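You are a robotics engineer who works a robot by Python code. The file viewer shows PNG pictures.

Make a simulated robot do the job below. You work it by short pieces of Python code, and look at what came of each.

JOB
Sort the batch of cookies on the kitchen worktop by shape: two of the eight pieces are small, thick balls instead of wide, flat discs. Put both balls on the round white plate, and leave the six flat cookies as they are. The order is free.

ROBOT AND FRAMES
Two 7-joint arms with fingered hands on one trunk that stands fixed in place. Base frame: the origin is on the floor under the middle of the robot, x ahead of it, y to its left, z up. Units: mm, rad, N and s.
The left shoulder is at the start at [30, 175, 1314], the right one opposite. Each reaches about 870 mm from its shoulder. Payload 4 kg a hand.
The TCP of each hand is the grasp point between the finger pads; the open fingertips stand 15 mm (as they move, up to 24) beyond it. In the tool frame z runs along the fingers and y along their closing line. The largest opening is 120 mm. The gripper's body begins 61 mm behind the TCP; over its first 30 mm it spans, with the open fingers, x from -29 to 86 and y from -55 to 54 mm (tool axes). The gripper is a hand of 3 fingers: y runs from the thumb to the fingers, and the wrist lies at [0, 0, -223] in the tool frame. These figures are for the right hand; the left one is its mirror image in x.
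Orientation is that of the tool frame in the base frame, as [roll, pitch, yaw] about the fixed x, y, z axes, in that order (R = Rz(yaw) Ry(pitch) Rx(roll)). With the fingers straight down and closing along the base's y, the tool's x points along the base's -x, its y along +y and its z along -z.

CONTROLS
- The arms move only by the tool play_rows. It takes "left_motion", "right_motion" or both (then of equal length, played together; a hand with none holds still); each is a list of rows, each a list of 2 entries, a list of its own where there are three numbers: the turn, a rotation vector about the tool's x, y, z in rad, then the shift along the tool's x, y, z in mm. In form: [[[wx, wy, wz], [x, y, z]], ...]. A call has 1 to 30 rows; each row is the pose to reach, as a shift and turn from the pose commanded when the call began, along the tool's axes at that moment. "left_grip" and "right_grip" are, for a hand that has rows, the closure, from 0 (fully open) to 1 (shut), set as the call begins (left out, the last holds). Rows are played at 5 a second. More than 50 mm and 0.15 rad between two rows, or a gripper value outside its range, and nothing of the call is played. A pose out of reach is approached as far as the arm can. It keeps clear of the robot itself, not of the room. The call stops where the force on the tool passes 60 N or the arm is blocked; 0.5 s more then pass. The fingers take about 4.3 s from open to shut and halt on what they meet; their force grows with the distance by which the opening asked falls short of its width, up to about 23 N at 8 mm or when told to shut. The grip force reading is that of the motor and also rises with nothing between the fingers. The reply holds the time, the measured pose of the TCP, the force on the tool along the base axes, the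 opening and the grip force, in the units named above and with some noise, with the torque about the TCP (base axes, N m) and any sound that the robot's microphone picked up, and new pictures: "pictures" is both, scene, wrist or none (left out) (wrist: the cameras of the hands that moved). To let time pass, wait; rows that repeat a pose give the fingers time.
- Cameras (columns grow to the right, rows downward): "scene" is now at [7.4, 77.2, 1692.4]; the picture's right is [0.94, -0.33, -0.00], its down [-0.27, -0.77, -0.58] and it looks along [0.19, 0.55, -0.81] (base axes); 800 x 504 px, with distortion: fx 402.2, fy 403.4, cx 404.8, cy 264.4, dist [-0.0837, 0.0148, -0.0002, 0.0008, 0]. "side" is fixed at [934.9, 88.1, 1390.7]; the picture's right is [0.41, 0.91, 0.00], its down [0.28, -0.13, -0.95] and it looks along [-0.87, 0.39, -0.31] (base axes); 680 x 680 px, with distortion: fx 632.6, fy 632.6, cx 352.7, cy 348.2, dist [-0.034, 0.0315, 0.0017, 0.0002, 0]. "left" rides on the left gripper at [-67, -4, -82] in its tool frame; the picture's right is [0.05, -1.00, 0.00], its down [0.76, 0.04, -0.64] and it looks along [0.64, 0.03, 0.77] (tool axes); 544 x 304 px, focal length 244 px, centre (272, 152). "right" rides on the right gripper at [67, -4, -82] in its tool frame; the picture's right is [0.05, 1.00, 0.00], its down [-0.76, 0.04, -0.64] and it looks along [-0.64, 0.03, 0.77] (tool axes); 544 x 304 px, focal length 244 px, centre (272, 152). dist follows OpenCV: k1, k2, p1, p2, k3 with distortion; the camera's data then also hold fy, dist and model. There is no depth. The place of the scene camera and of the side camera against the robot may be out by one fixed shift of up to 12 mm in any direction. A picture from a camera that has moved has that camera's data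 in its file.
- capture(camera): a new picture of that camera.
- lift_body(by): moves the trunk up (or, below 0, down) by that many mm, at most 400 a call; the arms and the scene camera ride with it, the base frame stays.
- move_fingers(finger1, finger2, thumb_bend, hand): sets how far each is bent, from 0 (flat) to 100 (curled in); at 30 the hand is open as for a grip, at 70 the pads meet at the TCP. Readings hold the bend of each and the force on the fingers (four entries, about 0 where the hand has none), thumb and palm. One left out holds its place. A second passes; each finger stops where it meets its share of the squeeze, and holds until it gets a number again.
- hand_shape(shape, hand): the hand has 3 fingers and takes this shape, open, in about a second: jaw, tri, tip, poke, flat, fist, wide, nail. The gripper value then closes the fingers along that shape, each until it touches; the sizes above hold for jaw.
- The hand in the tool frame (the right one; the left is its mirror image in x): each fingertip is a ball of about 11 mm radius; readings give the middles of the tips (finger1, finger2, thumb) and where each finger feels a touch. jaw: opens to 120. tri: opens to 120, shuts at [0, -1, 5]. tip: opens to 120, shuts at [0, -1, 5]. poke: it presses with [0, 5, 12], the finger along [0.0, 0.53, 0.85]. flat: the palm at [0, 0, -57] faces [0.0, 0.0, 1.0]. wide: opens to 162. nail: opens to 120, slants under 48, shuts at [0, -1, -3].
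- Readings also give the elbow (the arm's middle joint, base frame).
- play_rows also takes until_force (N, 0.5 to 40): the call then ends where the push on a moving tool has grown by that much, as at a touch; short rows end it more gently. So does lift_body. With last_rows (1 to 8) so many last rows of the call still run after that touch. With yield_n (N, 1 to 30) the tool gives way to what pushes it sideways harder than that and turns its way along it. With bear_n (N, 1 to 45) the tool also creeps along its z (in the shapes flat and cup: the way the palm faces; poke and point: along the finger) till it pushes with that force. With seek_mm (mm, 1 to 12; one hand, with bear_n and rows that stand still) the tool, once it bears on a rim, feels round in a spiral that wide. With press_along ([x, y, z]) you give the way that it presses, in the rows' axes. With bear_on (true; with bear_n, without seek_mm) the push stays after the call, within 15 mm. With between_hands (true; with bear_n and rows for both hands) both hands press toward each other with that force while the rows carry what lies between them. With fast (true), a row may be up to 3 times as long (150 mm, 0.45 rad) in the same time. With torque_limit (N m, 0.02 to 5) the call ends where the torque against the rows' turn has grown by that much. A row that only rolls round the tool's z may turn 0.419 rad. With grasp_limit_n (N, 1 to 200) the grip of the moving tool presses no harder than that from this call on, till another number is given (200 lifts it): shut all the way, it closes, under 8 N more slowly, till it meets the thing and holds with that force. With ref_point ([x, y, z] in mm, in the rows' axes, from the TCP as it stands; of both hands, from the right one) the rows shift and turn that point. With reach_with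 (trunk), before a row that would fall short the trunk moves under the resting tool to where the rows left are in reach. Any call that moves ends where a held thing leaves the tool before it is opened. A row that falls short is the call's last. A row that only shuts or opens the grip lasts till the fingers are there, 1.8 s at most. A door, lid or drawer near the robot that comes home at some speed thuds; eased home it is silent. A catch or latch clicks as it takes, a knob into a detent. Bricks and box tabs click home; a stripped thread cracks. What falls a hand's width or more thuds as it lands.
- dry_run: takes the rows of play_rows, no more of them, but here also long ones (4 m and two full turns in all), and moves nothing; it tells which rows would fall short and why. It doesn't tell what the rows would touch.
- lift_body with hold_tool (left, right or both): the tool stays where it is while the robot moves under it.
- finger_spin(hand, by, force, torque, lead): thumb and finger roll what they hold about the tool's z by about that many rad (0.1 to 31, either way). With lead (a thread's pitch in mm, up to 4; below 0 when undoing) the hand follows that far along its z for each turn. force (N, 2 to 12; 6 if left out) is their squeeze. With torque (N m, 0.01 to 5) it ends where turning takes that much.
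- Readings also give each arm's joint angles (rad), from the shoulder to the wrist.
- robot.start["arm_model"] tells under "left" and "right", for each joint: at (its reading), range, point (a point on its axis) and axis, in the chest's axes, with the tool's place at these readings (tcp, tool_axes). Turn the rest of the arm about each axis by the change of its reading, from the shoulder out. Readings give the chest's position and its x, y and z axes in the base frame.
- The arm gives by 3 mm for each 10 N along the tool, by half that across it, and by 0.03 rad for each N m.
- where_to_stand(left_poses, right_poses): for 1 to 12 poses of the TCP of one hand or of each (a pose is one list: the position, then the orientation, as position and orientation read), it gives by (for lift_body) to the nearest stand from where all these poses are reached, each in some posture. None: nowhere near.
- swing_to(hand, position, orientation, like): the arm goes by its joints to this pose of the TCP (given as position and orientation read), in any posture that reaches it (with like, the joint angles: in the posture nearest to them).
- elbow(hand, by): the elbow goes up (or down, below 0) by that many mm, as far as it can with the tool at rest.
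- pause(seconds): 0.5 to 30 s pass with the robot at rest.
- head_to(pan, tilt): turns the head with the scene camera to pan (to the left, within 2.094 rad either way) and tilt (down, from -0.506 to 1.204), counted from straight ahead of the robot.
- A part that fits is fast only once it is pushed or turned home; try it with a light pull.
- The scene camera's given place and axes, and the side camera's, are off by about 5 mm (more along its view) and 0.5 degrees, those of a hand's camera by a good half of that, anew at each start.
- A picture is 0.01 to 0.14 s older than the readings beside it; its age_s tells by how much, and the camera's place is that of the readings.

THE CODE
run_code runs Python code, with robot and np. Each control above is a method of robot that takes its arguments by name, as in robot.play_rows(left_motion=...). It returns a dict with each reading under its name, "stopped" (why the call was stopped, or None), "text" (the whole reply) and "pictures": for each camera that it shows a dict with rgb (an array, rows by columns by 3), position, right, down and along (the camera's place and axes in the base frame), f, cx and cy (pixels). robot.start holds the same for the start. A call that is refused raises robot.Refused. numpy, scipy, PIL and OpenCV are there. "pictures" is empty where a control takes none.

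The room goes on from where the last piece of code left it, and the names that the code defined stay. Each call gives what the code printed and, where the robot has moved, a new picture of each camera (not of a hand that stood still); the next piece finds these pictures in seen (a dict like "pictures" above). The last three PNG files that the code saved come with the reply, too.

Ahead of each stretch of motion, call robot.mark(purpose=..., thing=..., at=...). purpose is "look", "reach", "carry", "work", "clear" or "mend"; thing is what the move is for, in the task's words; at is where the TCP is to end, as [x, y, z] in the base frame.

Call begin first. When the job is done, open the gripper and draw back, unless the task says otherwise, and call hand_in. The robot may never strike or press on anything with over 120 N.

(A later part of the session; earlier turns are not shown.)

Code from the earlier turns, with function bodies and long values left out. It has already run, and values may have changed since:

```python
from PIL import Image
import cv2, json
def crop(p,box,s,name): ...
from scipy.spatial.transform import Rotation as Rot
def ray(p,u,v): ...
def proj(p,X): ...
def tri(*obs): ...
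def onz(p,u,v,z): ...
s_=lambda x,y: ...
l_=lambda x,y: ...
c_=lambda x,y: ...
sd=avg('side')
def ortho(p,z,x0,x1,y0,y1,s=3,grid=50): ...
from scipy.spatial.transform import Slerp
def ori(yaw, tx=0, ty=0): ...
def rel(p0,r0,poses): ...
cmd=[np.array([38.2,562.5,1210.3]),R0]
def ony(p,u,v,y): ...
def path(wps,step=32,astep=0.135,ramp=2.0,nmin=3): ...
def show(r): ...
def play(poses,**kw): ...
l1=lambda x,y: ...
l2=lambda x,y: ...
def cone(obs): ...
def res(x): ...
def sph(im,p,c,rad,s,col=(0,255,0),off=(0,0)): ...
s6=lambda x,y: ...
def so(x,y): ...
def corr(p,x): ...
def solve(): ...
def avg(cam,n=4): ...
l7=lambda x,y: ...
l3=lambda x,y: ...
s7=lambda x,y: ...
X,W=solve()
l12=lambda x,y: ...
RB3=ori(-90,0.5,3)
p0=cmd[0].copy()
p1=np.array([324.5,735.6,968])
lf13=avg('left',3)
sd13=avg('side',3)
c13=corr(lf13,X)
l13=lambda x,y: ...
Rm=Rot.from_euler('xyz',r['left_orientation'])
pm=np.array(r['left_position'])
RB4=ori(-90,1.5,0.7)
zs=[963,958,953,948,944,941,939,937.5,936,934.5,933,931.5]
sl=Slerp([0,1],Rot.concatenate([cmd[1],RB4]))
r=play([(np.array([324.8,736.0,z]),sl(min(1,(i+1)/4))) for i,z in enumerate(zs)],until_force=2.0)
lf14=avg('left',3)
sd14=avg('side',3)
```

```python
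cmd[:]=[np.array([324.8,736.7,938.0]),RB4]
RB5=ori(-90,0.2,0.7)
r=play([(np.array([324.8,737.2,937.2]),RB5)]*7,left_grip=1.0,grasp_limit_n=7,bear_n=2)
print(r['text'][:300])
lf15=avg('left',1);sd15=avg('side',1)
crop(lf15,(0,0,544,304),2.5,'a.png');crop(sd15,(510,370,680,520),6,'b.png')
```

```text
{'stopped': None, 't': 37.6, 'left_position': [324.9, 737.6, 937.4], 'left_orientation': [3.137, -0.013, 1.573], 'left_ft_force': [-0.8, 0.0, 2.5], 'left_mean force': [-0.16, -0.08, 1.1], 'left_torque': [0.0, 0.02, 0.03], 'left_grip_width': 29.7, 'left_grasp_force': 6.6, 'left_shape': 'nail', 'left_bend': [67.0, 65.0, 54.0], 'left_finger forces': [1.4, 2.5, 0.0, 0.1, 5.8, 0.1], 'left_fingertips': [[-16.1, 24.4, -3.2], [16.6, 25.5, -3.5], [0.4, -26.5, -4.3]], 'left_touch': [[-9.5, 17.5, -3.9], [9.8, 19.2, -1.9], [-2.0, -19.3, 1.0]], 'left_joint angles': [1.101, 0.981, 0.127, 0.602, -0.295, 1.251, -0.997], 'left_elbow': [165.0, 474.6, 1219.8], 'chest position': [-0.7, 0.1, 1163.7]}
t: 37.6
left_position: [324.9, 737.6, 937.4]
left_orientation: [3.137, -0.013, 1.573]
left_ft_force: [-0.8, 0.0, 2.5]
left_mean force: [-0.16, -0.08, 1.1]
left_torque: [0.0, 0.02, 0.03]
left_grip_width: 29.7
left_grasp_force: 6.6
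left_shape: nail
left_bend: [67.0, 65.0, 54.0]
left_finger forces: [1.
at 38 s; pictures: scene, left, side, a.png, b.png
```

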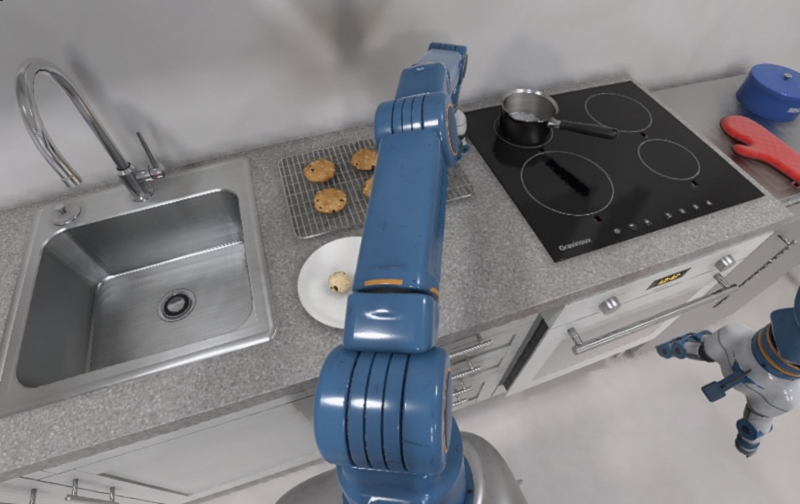

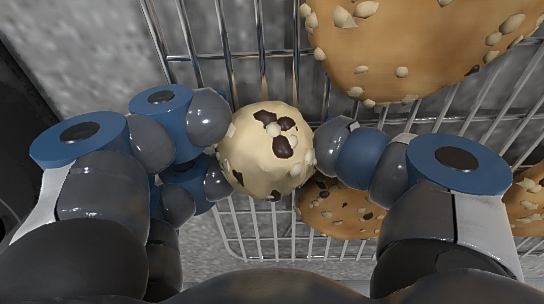

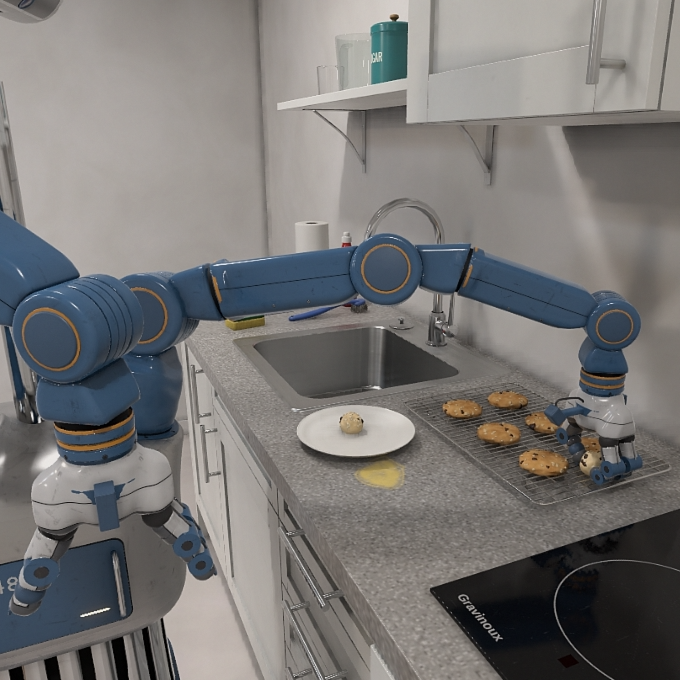

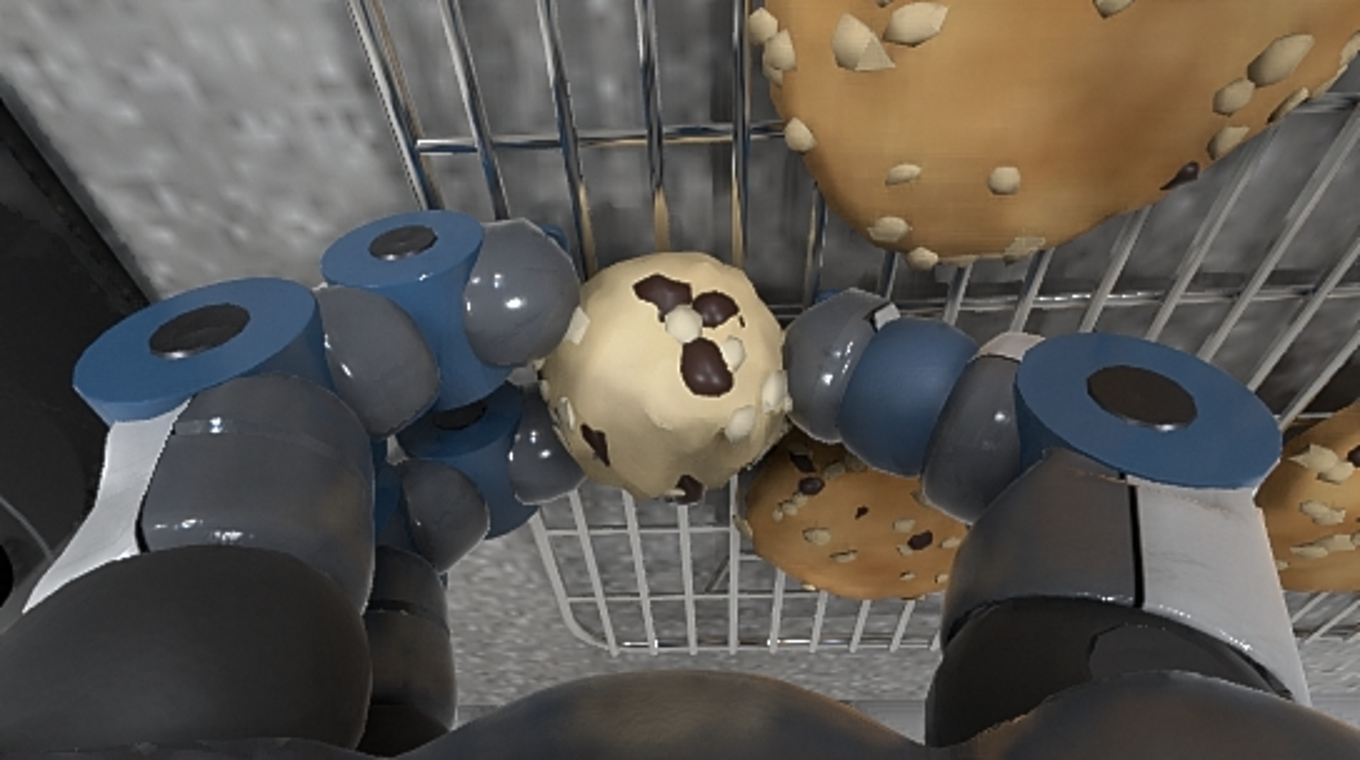

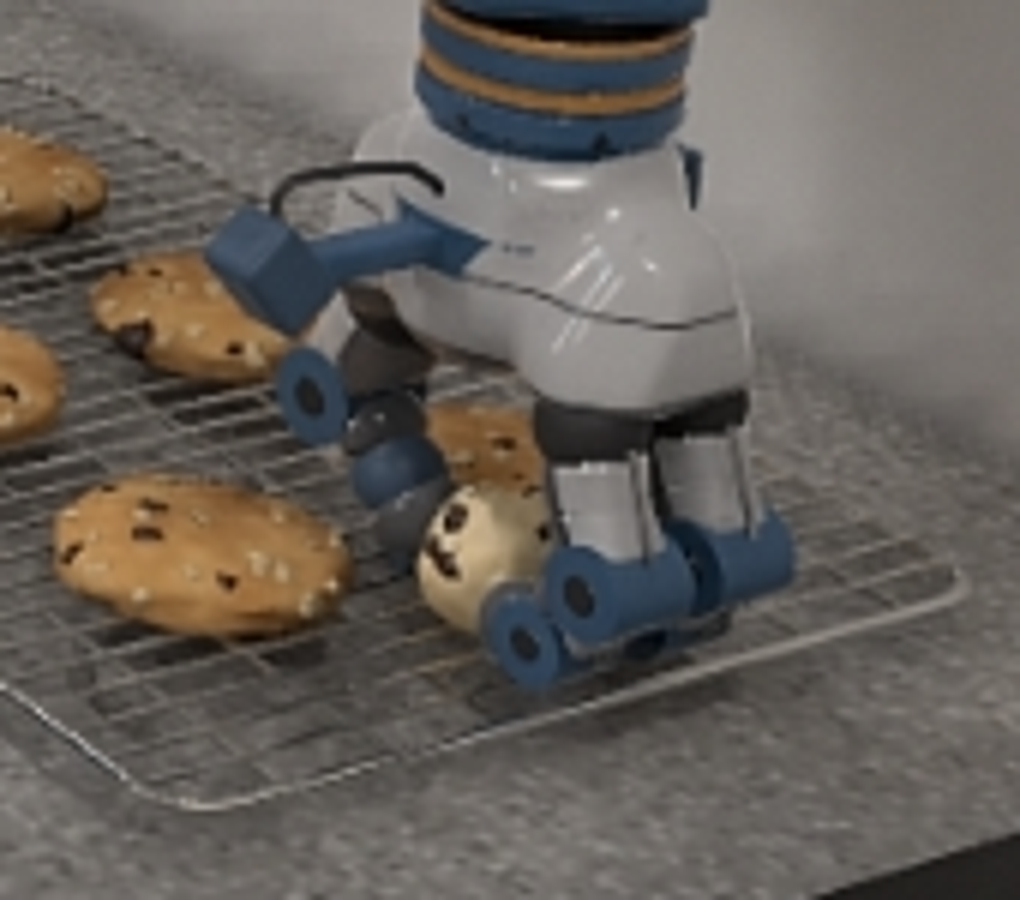

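```python
robot.mark(purpose='carry',thing='second ball to the white plate',at=[82,479,927])
r=play([(np.array([324.8,737.2,z]),ori(-90,0.2,ty)) for z,ty in ((941,.7),(948,1),(956,1.5),(964,2),(971,2.5))])
lf16=avg('left',1);sd16=avg('side',1)
crop(lf16,(0,0,544,304),2.5,'a.png');crop(sd16,(510,370,680,520),6,'b.png')
```

```text
{'stopped': None, 't': 39.0, 'left_position': [326.5, 737.6, 969.7], 'left_orientation': [3.136, -0.038, 1.57], 'left_ft_force': [-0.1, 0.2, 0.0], 'left_torque': [0.01, 0.01, 0.02], 'left_grip_width': 28.4, 'left_grasp_force': 6.7, 'left_shape': 'nail', 'left_bend': [72.0, 66.0, 54.0], 'left_finger forces': [1.7, 2.1, 0.0, 0.0, 3.7, 0.0], 'left_fingertips': [[-15.2, 23.9, -3.9], [15.6, 25.2, -2.7], [0.0, -25.2, -6.0]], 'left_touch': [[-8.8, 15.8, 5.9], [10.2, 17.8, 6.0], [0.1, -15.0, -4.1]], 'left_joint angles': [1.087, 0.899, 0.119, 0.668, -0.3, 1.246, -0.981], 'left_elbow': [163.6, 472.4, 1246.3], 'chest position': [-0.6, 0.2, 1163.7]}
at 39 s; pictures: scene, left, side, a.png, b.png
```

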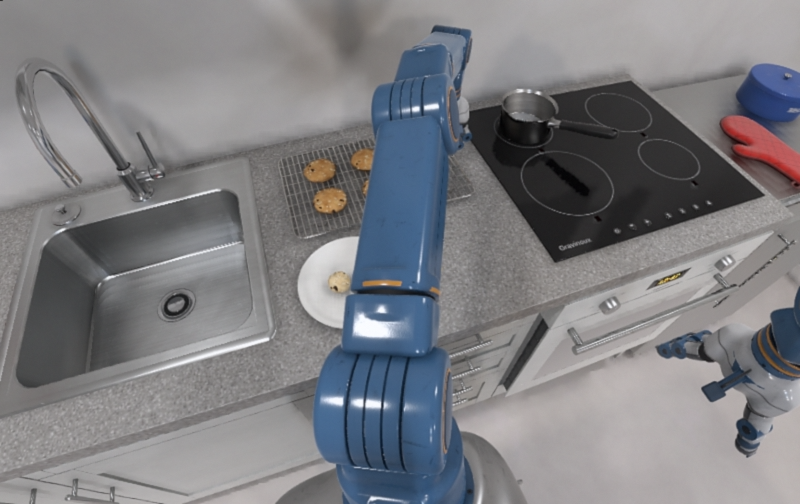

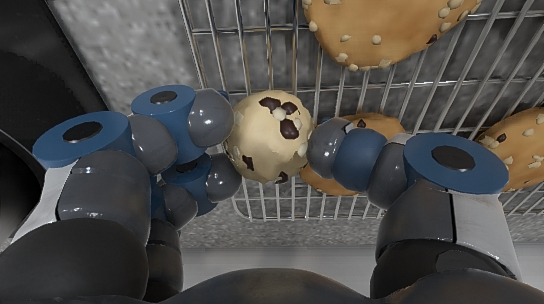

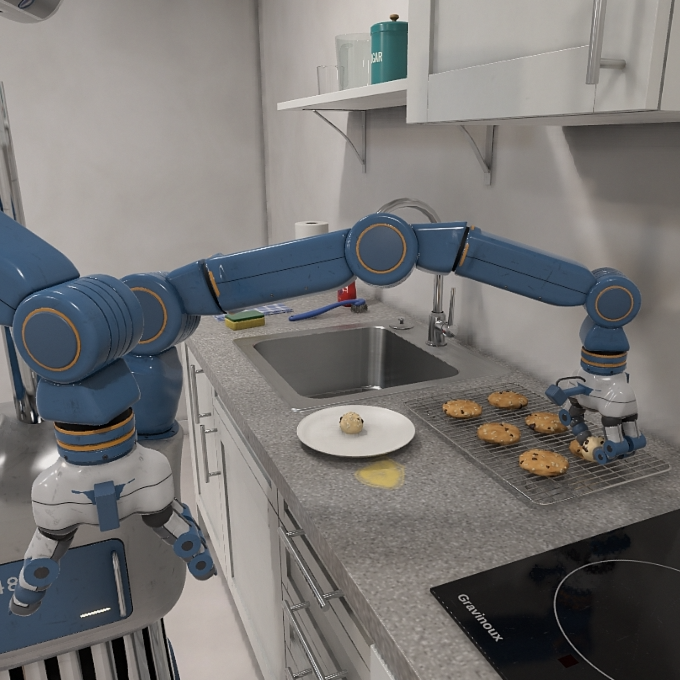

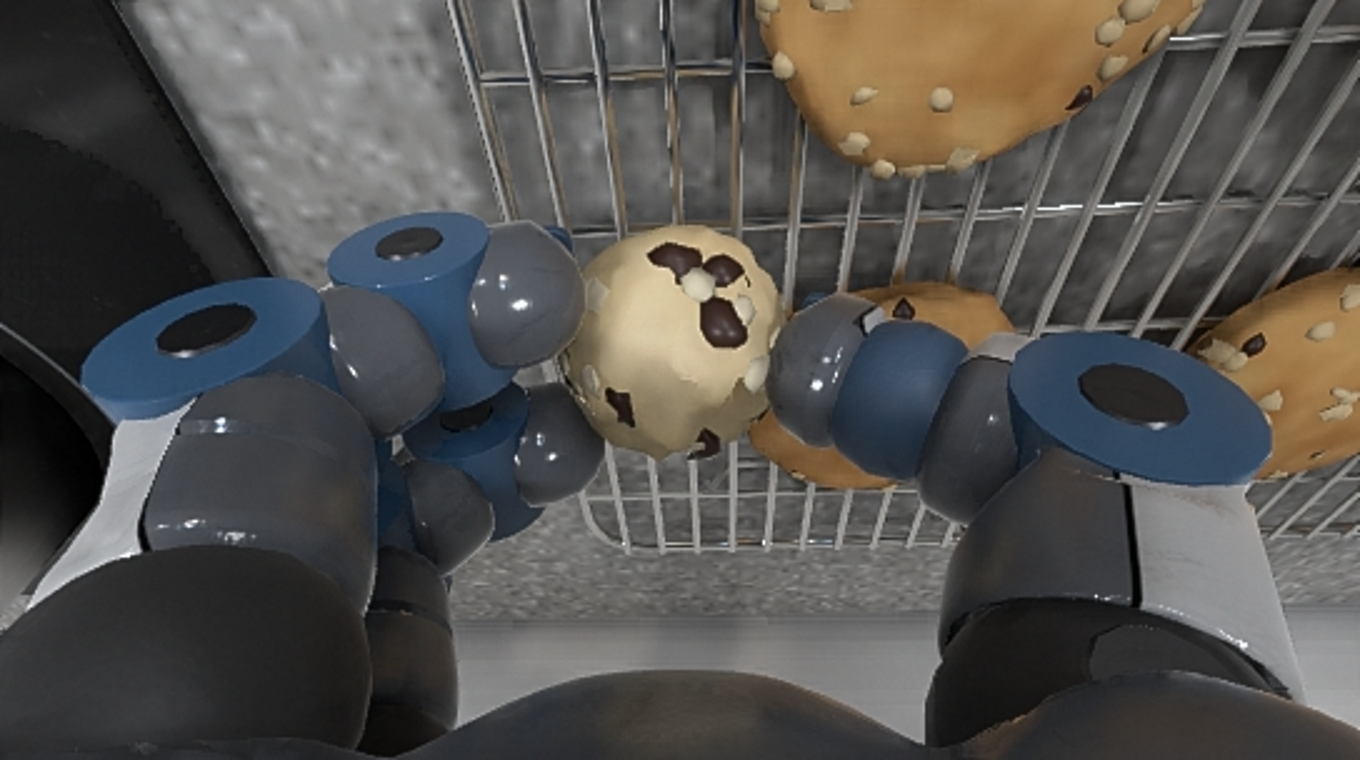

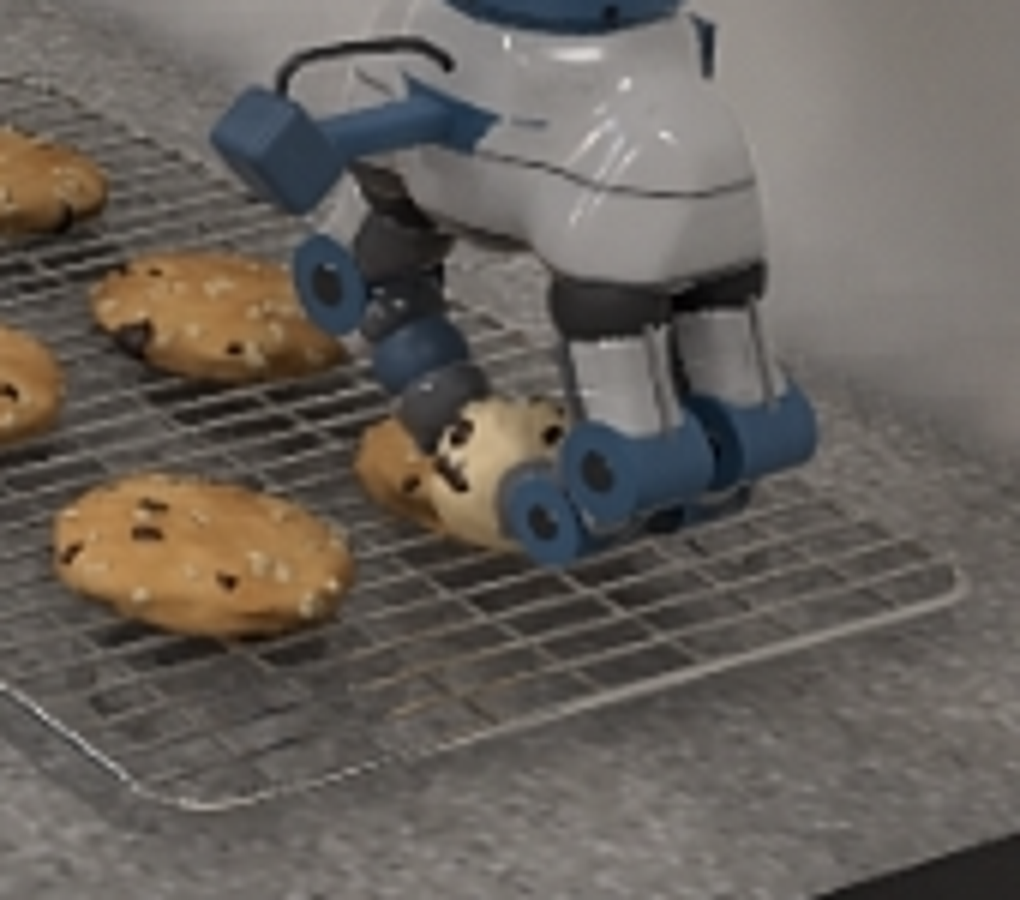

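```python
robot.mark(purpose='carry',thing='second ball to the white plate',at=[82,478,935])
RP=ori(-20)
ps=path([([308,650,974],ori(-72,0,1.5)),([112,490,968],ori(-26)),([82,478,945],RP)],step=28,astep=0.1,ramp=3)
t=robot.dry_run(left_motion=rel(*cmd,ps))['text'];print(len(ps),t)
if t.startswith('every row'):
    r=play(ps)
    lf17=avg('left',1);sd17=avg('side',1)
    crop(lf17,(0,0,544,304),2.5,'a.png');crop(sd17,(280,340,440,480),6,'b.png')
```

```text
17 every row is in reach
left fingertips at the last pose, as now bent (base frame): [[105.0, 496.0, 947.0], [76.0, 508.0, 947.0], [74.0, 455.0, 950.0]]
{'stopped': None, 't': 42.8, 'left_position': [82.0, 479.3, 944.7], 'left_orientation': [3.139, -0.001, 2.796], 'left_ft_force': [0.3, 0.3, 0.3], 'left_torque': [-0.01, -0.01, 0.01], 'left_grip_width': 27.6, 'left_grasp_force': 6.7, 'left_shape': 'nail', 'left_bend': [72.0, 66.0, 55.0], 'left_finger forces': [2.9, 3.9, 0.0, 0.0, 4.8, 0.0], 'left_fingertips': [[-15.9, 24.2, -3.1], [15.6, 25.2, -2.7], [0.7, -24.6, -5.4]], 'left_touch': [[-9.0, 16.1, 6.6], [10.0, 16.8, 6.0], [0.5, -16.0, -2.8]], 'left_joint angles': [1.14, 0.108, -0.264, 2.374, -0.103, 0.318, -0.08], 'left_elbow': [50.5, 352.2, 1444.9], 'chest position': [-0.7, 0.2, 1163.7]}
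at 43 s; pictures: scene, left, side, a.png, b.png
```

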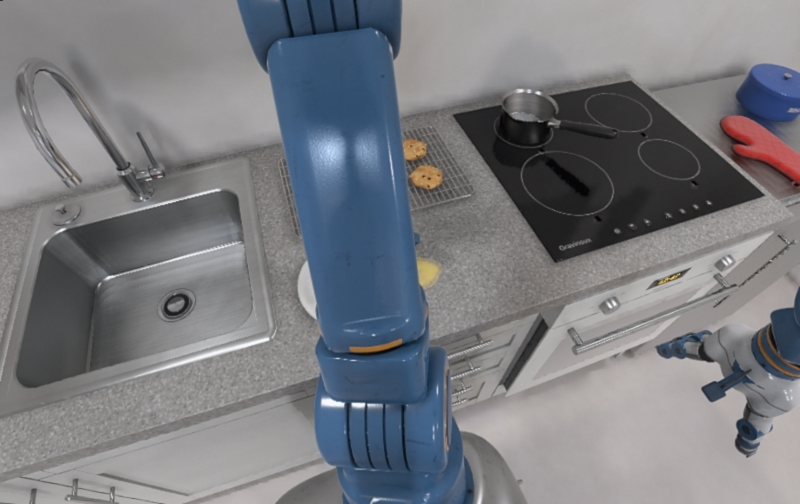

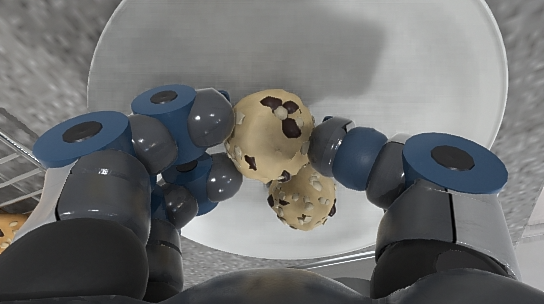

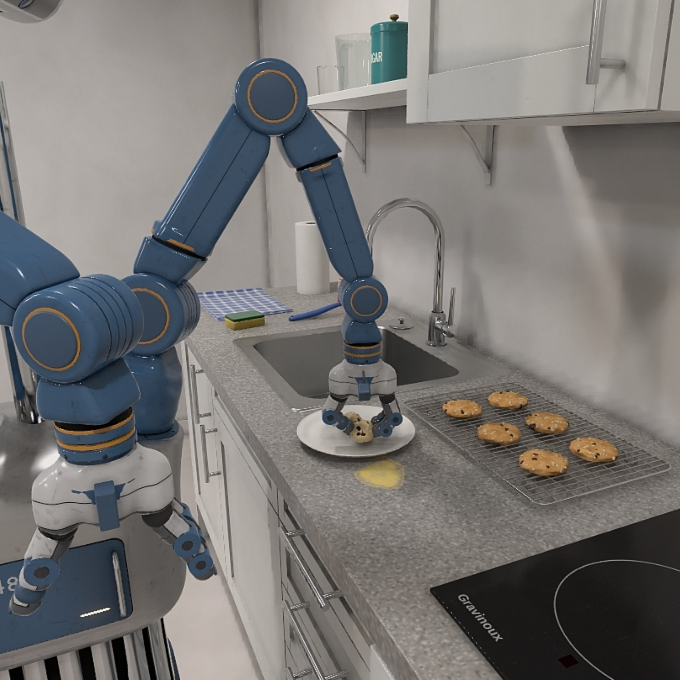

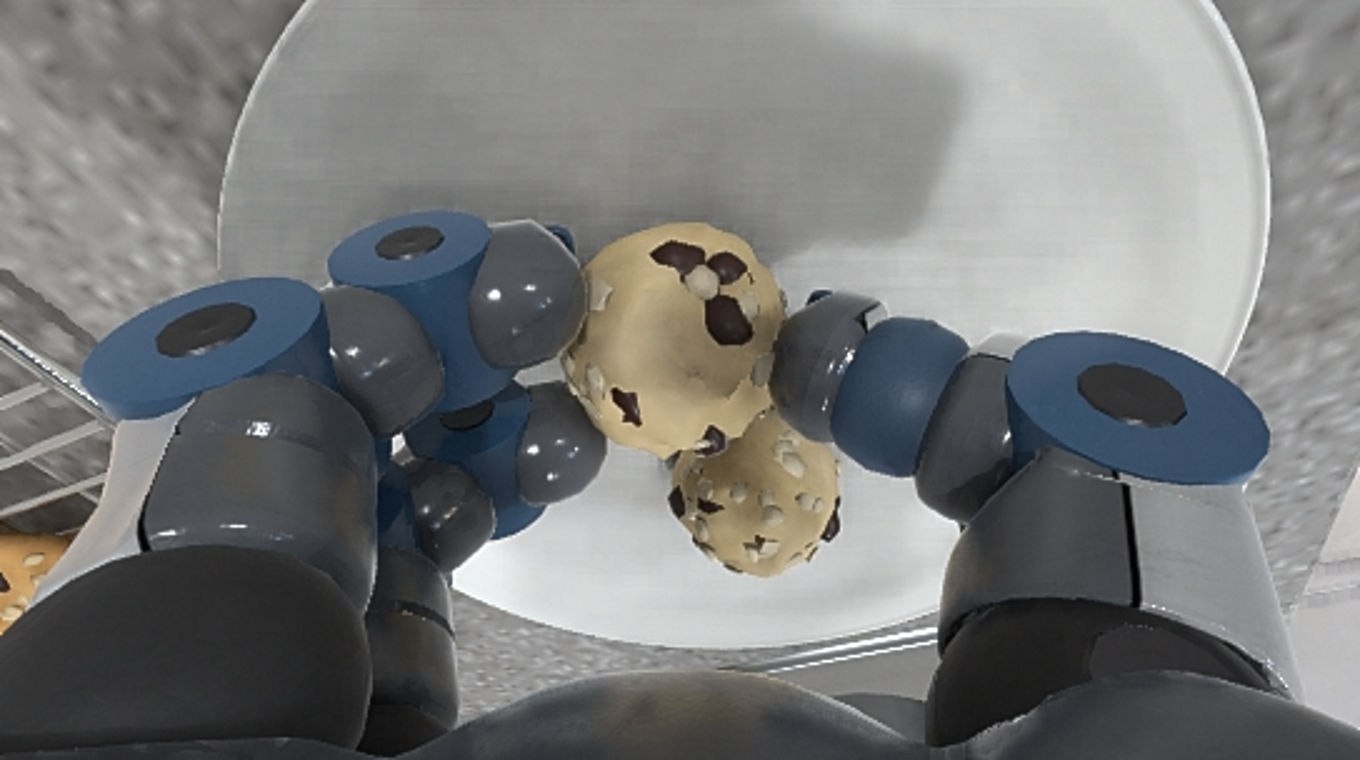

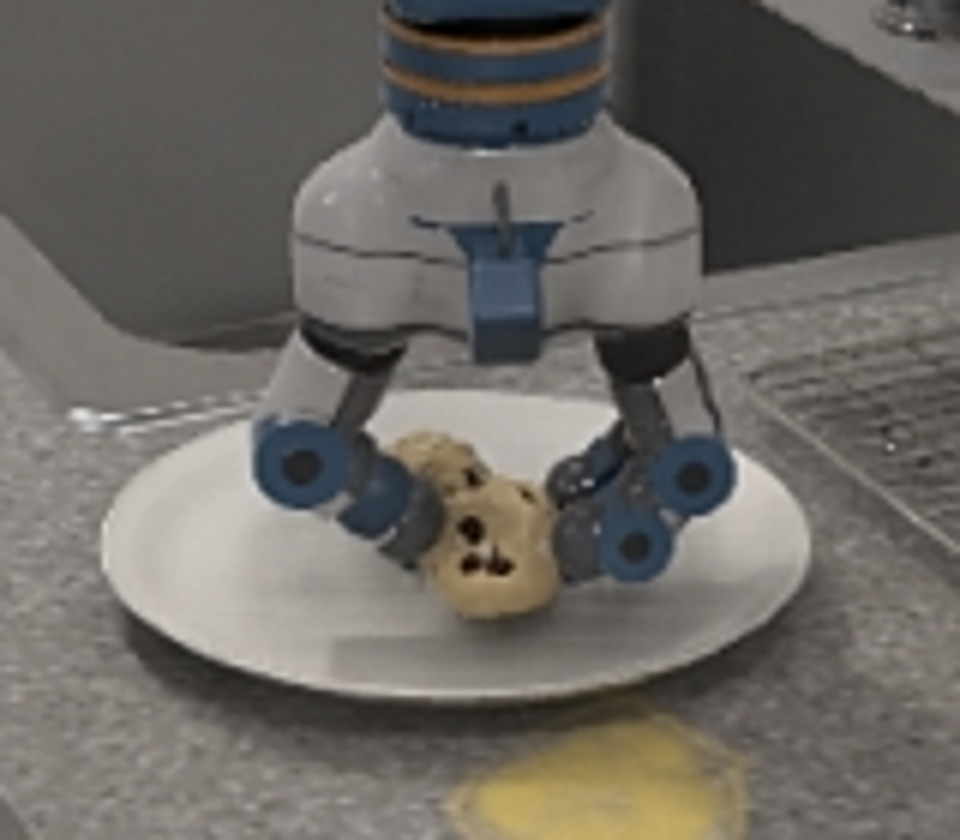

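```python
robot.mark(purpose='carry',thing='second ball to the white plate',at=[82,478,935])
r=play([(np.array([82,478,z]),RP) for z in np.arange(943,928,-2.)],until_force=1.5)
lf18=avg('left',1);sd18=avg('side',2)
crop(lf18,(0,0,544,304),2.5,'a.png');crop(sd18,(280,340,440,480),6,'b.png')
```

```text
{'stopped': "stopped in row 6 (left hand): the force on the tool changed by as much as was asked; the commanded pose now lies on the row's line, as far along as the tool got", 't': 44.4, 'left_position': [83.7, 476.6, 936.3], 'left_orientation': [-3.141, 0.0, 2.793], 'left_ft_force': [0.6, -0.6, 0.5], 'left_torque': [-0.01, 0.0, 0.0], 'left_grip_width': 27.4, 'left_grasp_force': 7.4, 'left_shape': 'nail', 'left_bend': [72.0, 66.0, 55.0], 'left_finger forces': [3.0, 4.1, 0.1, 0.0, 5.4, 0.0], 'left_fingertips': [[-16.1, 23.0, -2.9], [15.6, 25.2, -2.7], [0.7, -24.6, -5.4]], 'left_touch': [[-9.8, 16.1, 6.0], [9.9, 17.2, 6.0], [-0.4, -15.1, -3.0]], 'left_joint angles': [1.14, 0.134, -0.26, 2.374, -0.096, 0.293, -0.084], 'left_elbow': [53.2, 359.4, 1446.2], 'chest position': [-0.7, 0.2, 1163.7]}
at 44 s; pictures: scene, left, side, a.png, b.png
```

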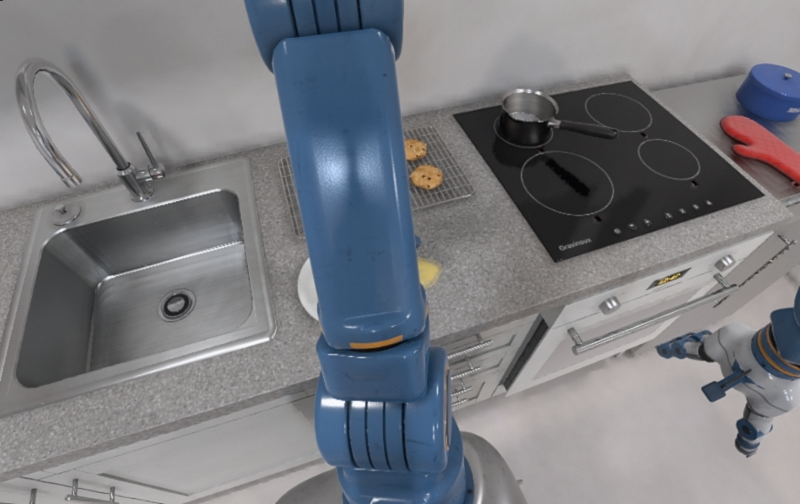

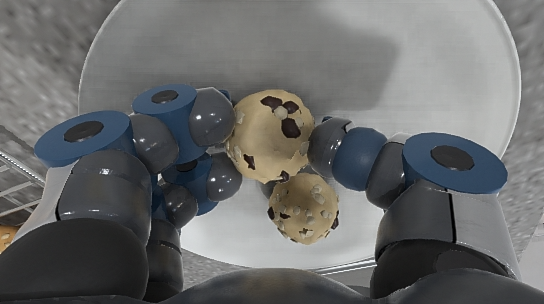

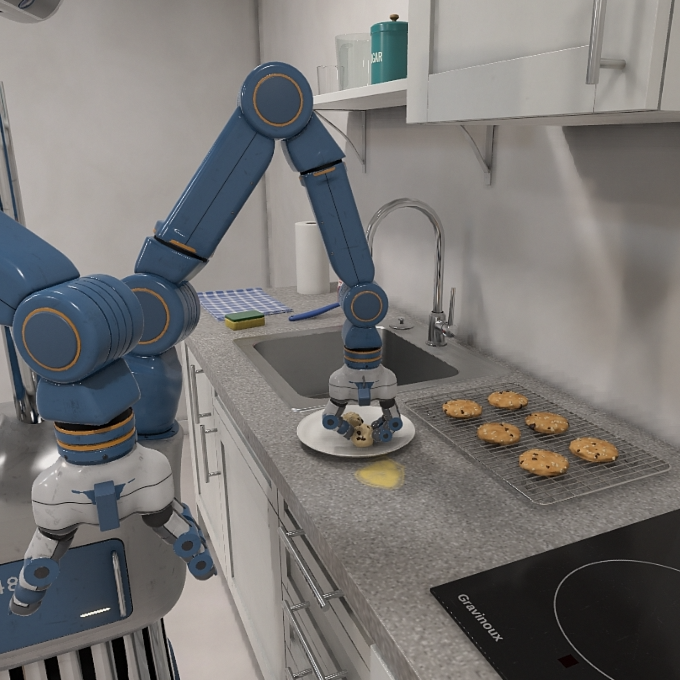

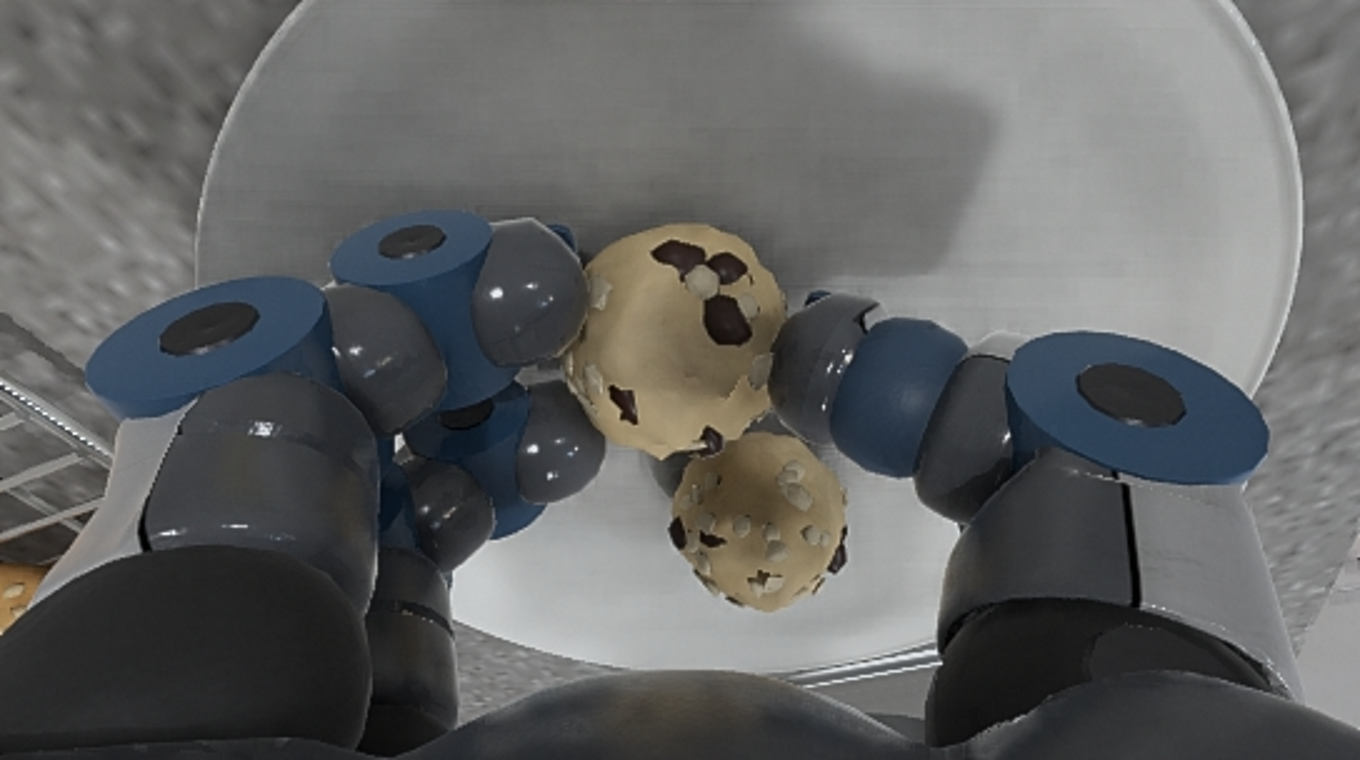

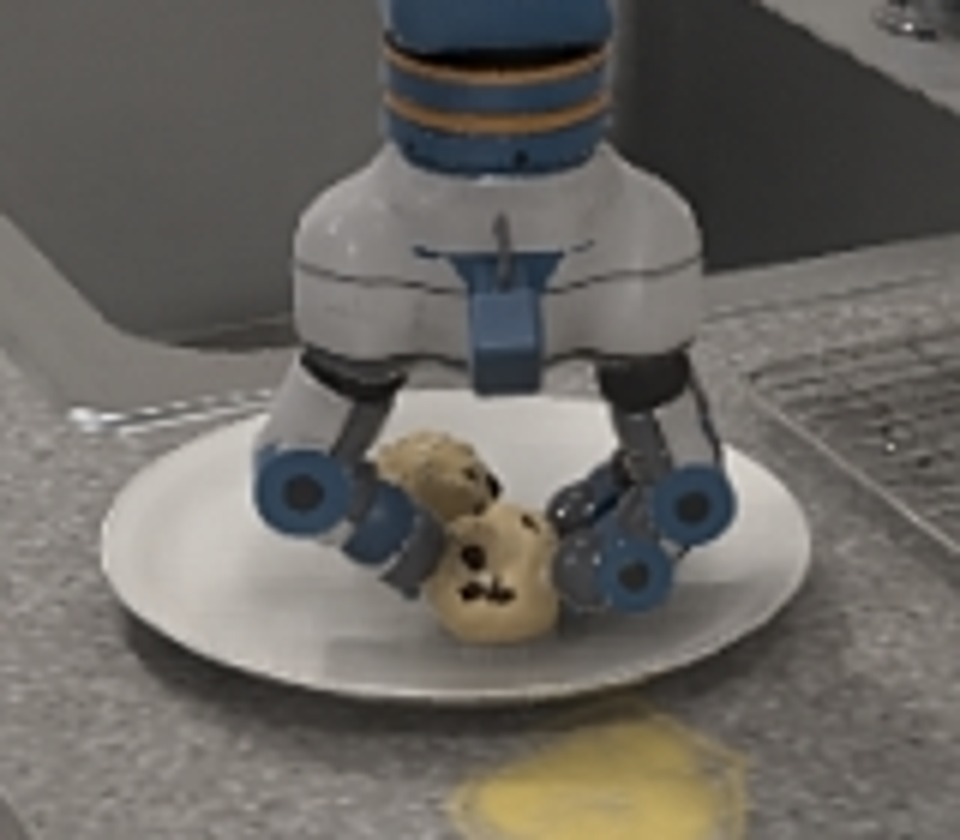

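```python
cmd[:]=[np.array([82,478,936.]),RP]
robot.mark(purpose='clear',thing='second ball on the white plate',at=[82,474,1090])
r=play([(cmd[0],cmd[1])],left_grip=0.6)
if r['left_grip_width']>44 and max(r['left_finger forces'])<0.5:
    r=play(path([([82,478,975],RP),([82,474,1090],RP)],step=20,ramp=2.5),left_grip=0.0)
sdE=avg('side',4);lfE=avg('left',1)
Image.fromarray(np.vstack([cv2.resize(p['rgb'][370:520,280:680],None,fx=3.3,fy=3.3,interpolation=cv2.INTER_CUBIC) for p in (sd,sdE)])).save('a.png')
```

```text
{'stopped': None, 't': 45.7, 'left_position': [83.7, 476.7, 936.0], 'left_orientation': [-3.141, 0.0, 2.793], 'left_ft_force': [0.2, 0.3, -0.5], 'left_mean force': [-0.03, -0.21, 0.32], 'left_torque': [0.03, -0.02, -0.05], 'left_grip_width': 46.8, 'left_grasp_force': 0.1, 'left_shape': 'nail', 'left_bend': [58.0, 58.0, 45.0], 'left_finger forces': [0.0, 0.0, 0.0, 0.0, 0.0, 0.0], 'left_fingertips': [[-16.2, 33.8, -3.5], [15.7, 34.5, -2.8], [0.4, -36.7, -5.1]], 'left_joint angles': [1.14, 0.134, -0.26, 2.374, -0.094, 0.293, -0.084], 'left_elbow': [57.3, 356.8, 1444.7], 'chest position': [-0.7, 0.3, 1163.7]}
{'stopped': None, 't': 48.4, 'left_position': [84.8, 472.9, 1092.0], 'left_orientation': [3.14, 0.0, 2.793], 'left_ft_force': [0.2, 0.0, 0.3], 'left_torque': [0.02, -0.01, -0.03], 'left_grip_width': 119.3, 'left_grasp_force': 0.2, 'left_shape': 'nail', 'left_bend': [30.0, 30.0, 30.0], 'left_finger forces': [0.0, 0.0, 0.1, 0.1, 0.0, 0.0], 'left_fingertips': [[-16.0, 69.9, 4.4], [14.5, 70.3, 5.0], [-0.4, -70.7, 2.9]], 'left_joint angles': [1.073, -0.304, -0.211, 2.262, -0.215, 0.848, 0.052], 'left_elbow': [-9.1, 237.7, 1493.3], 'chest position': [-0.7, 0.3, 1163.7]}
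at 48 s; pictures: scene, left, side, a.png
```

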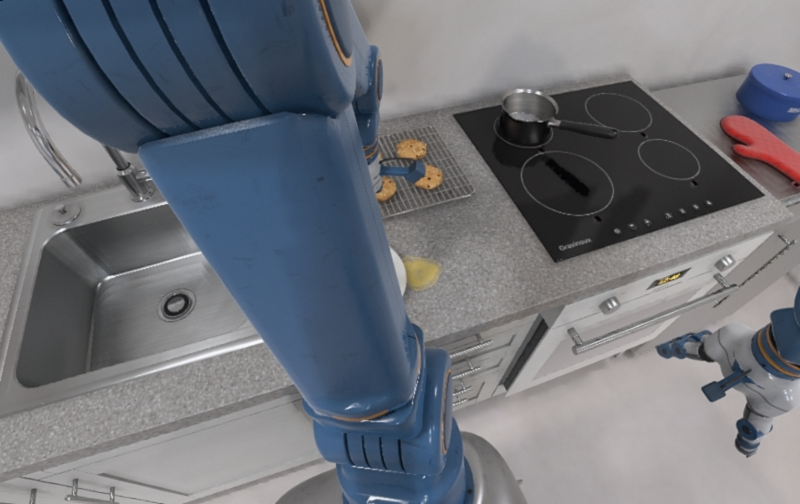

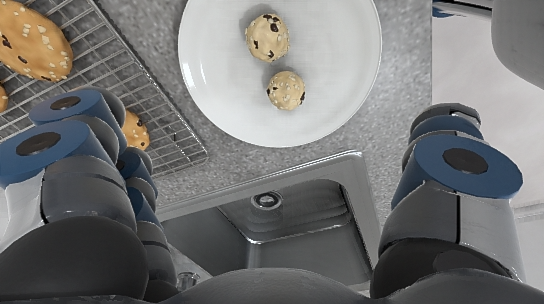

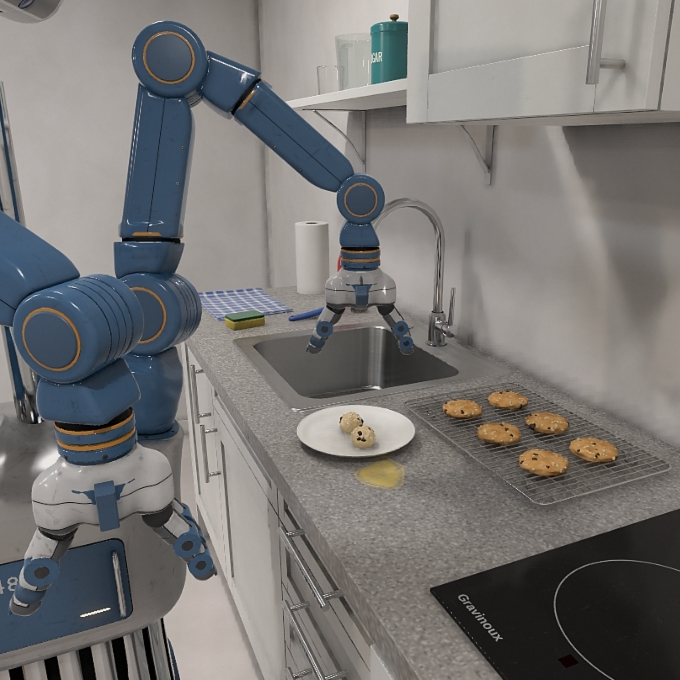

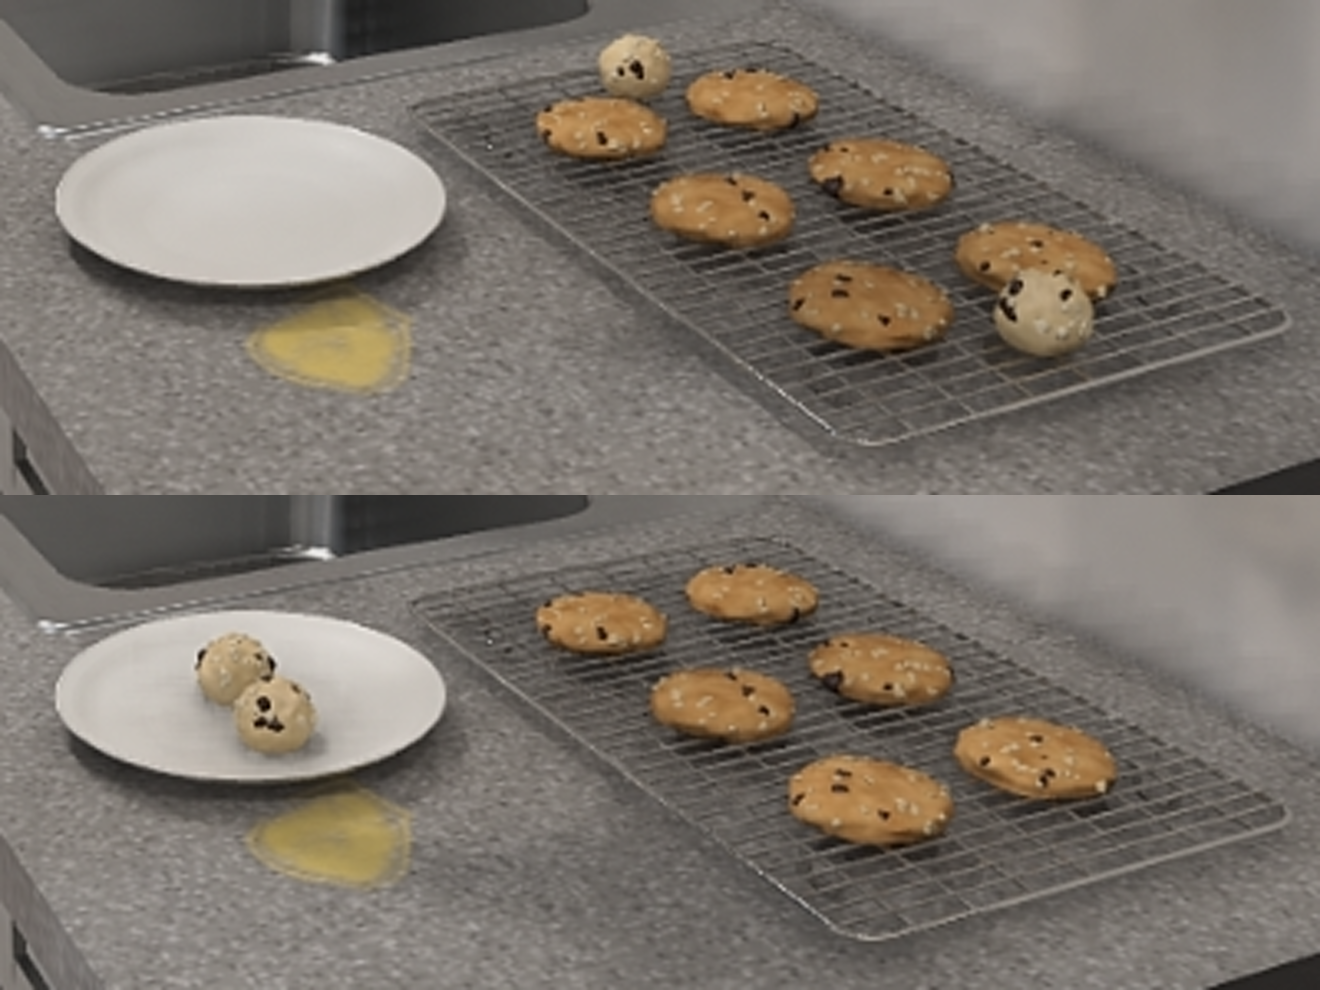

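Request:
hand_in()

```text
Handed in.
```

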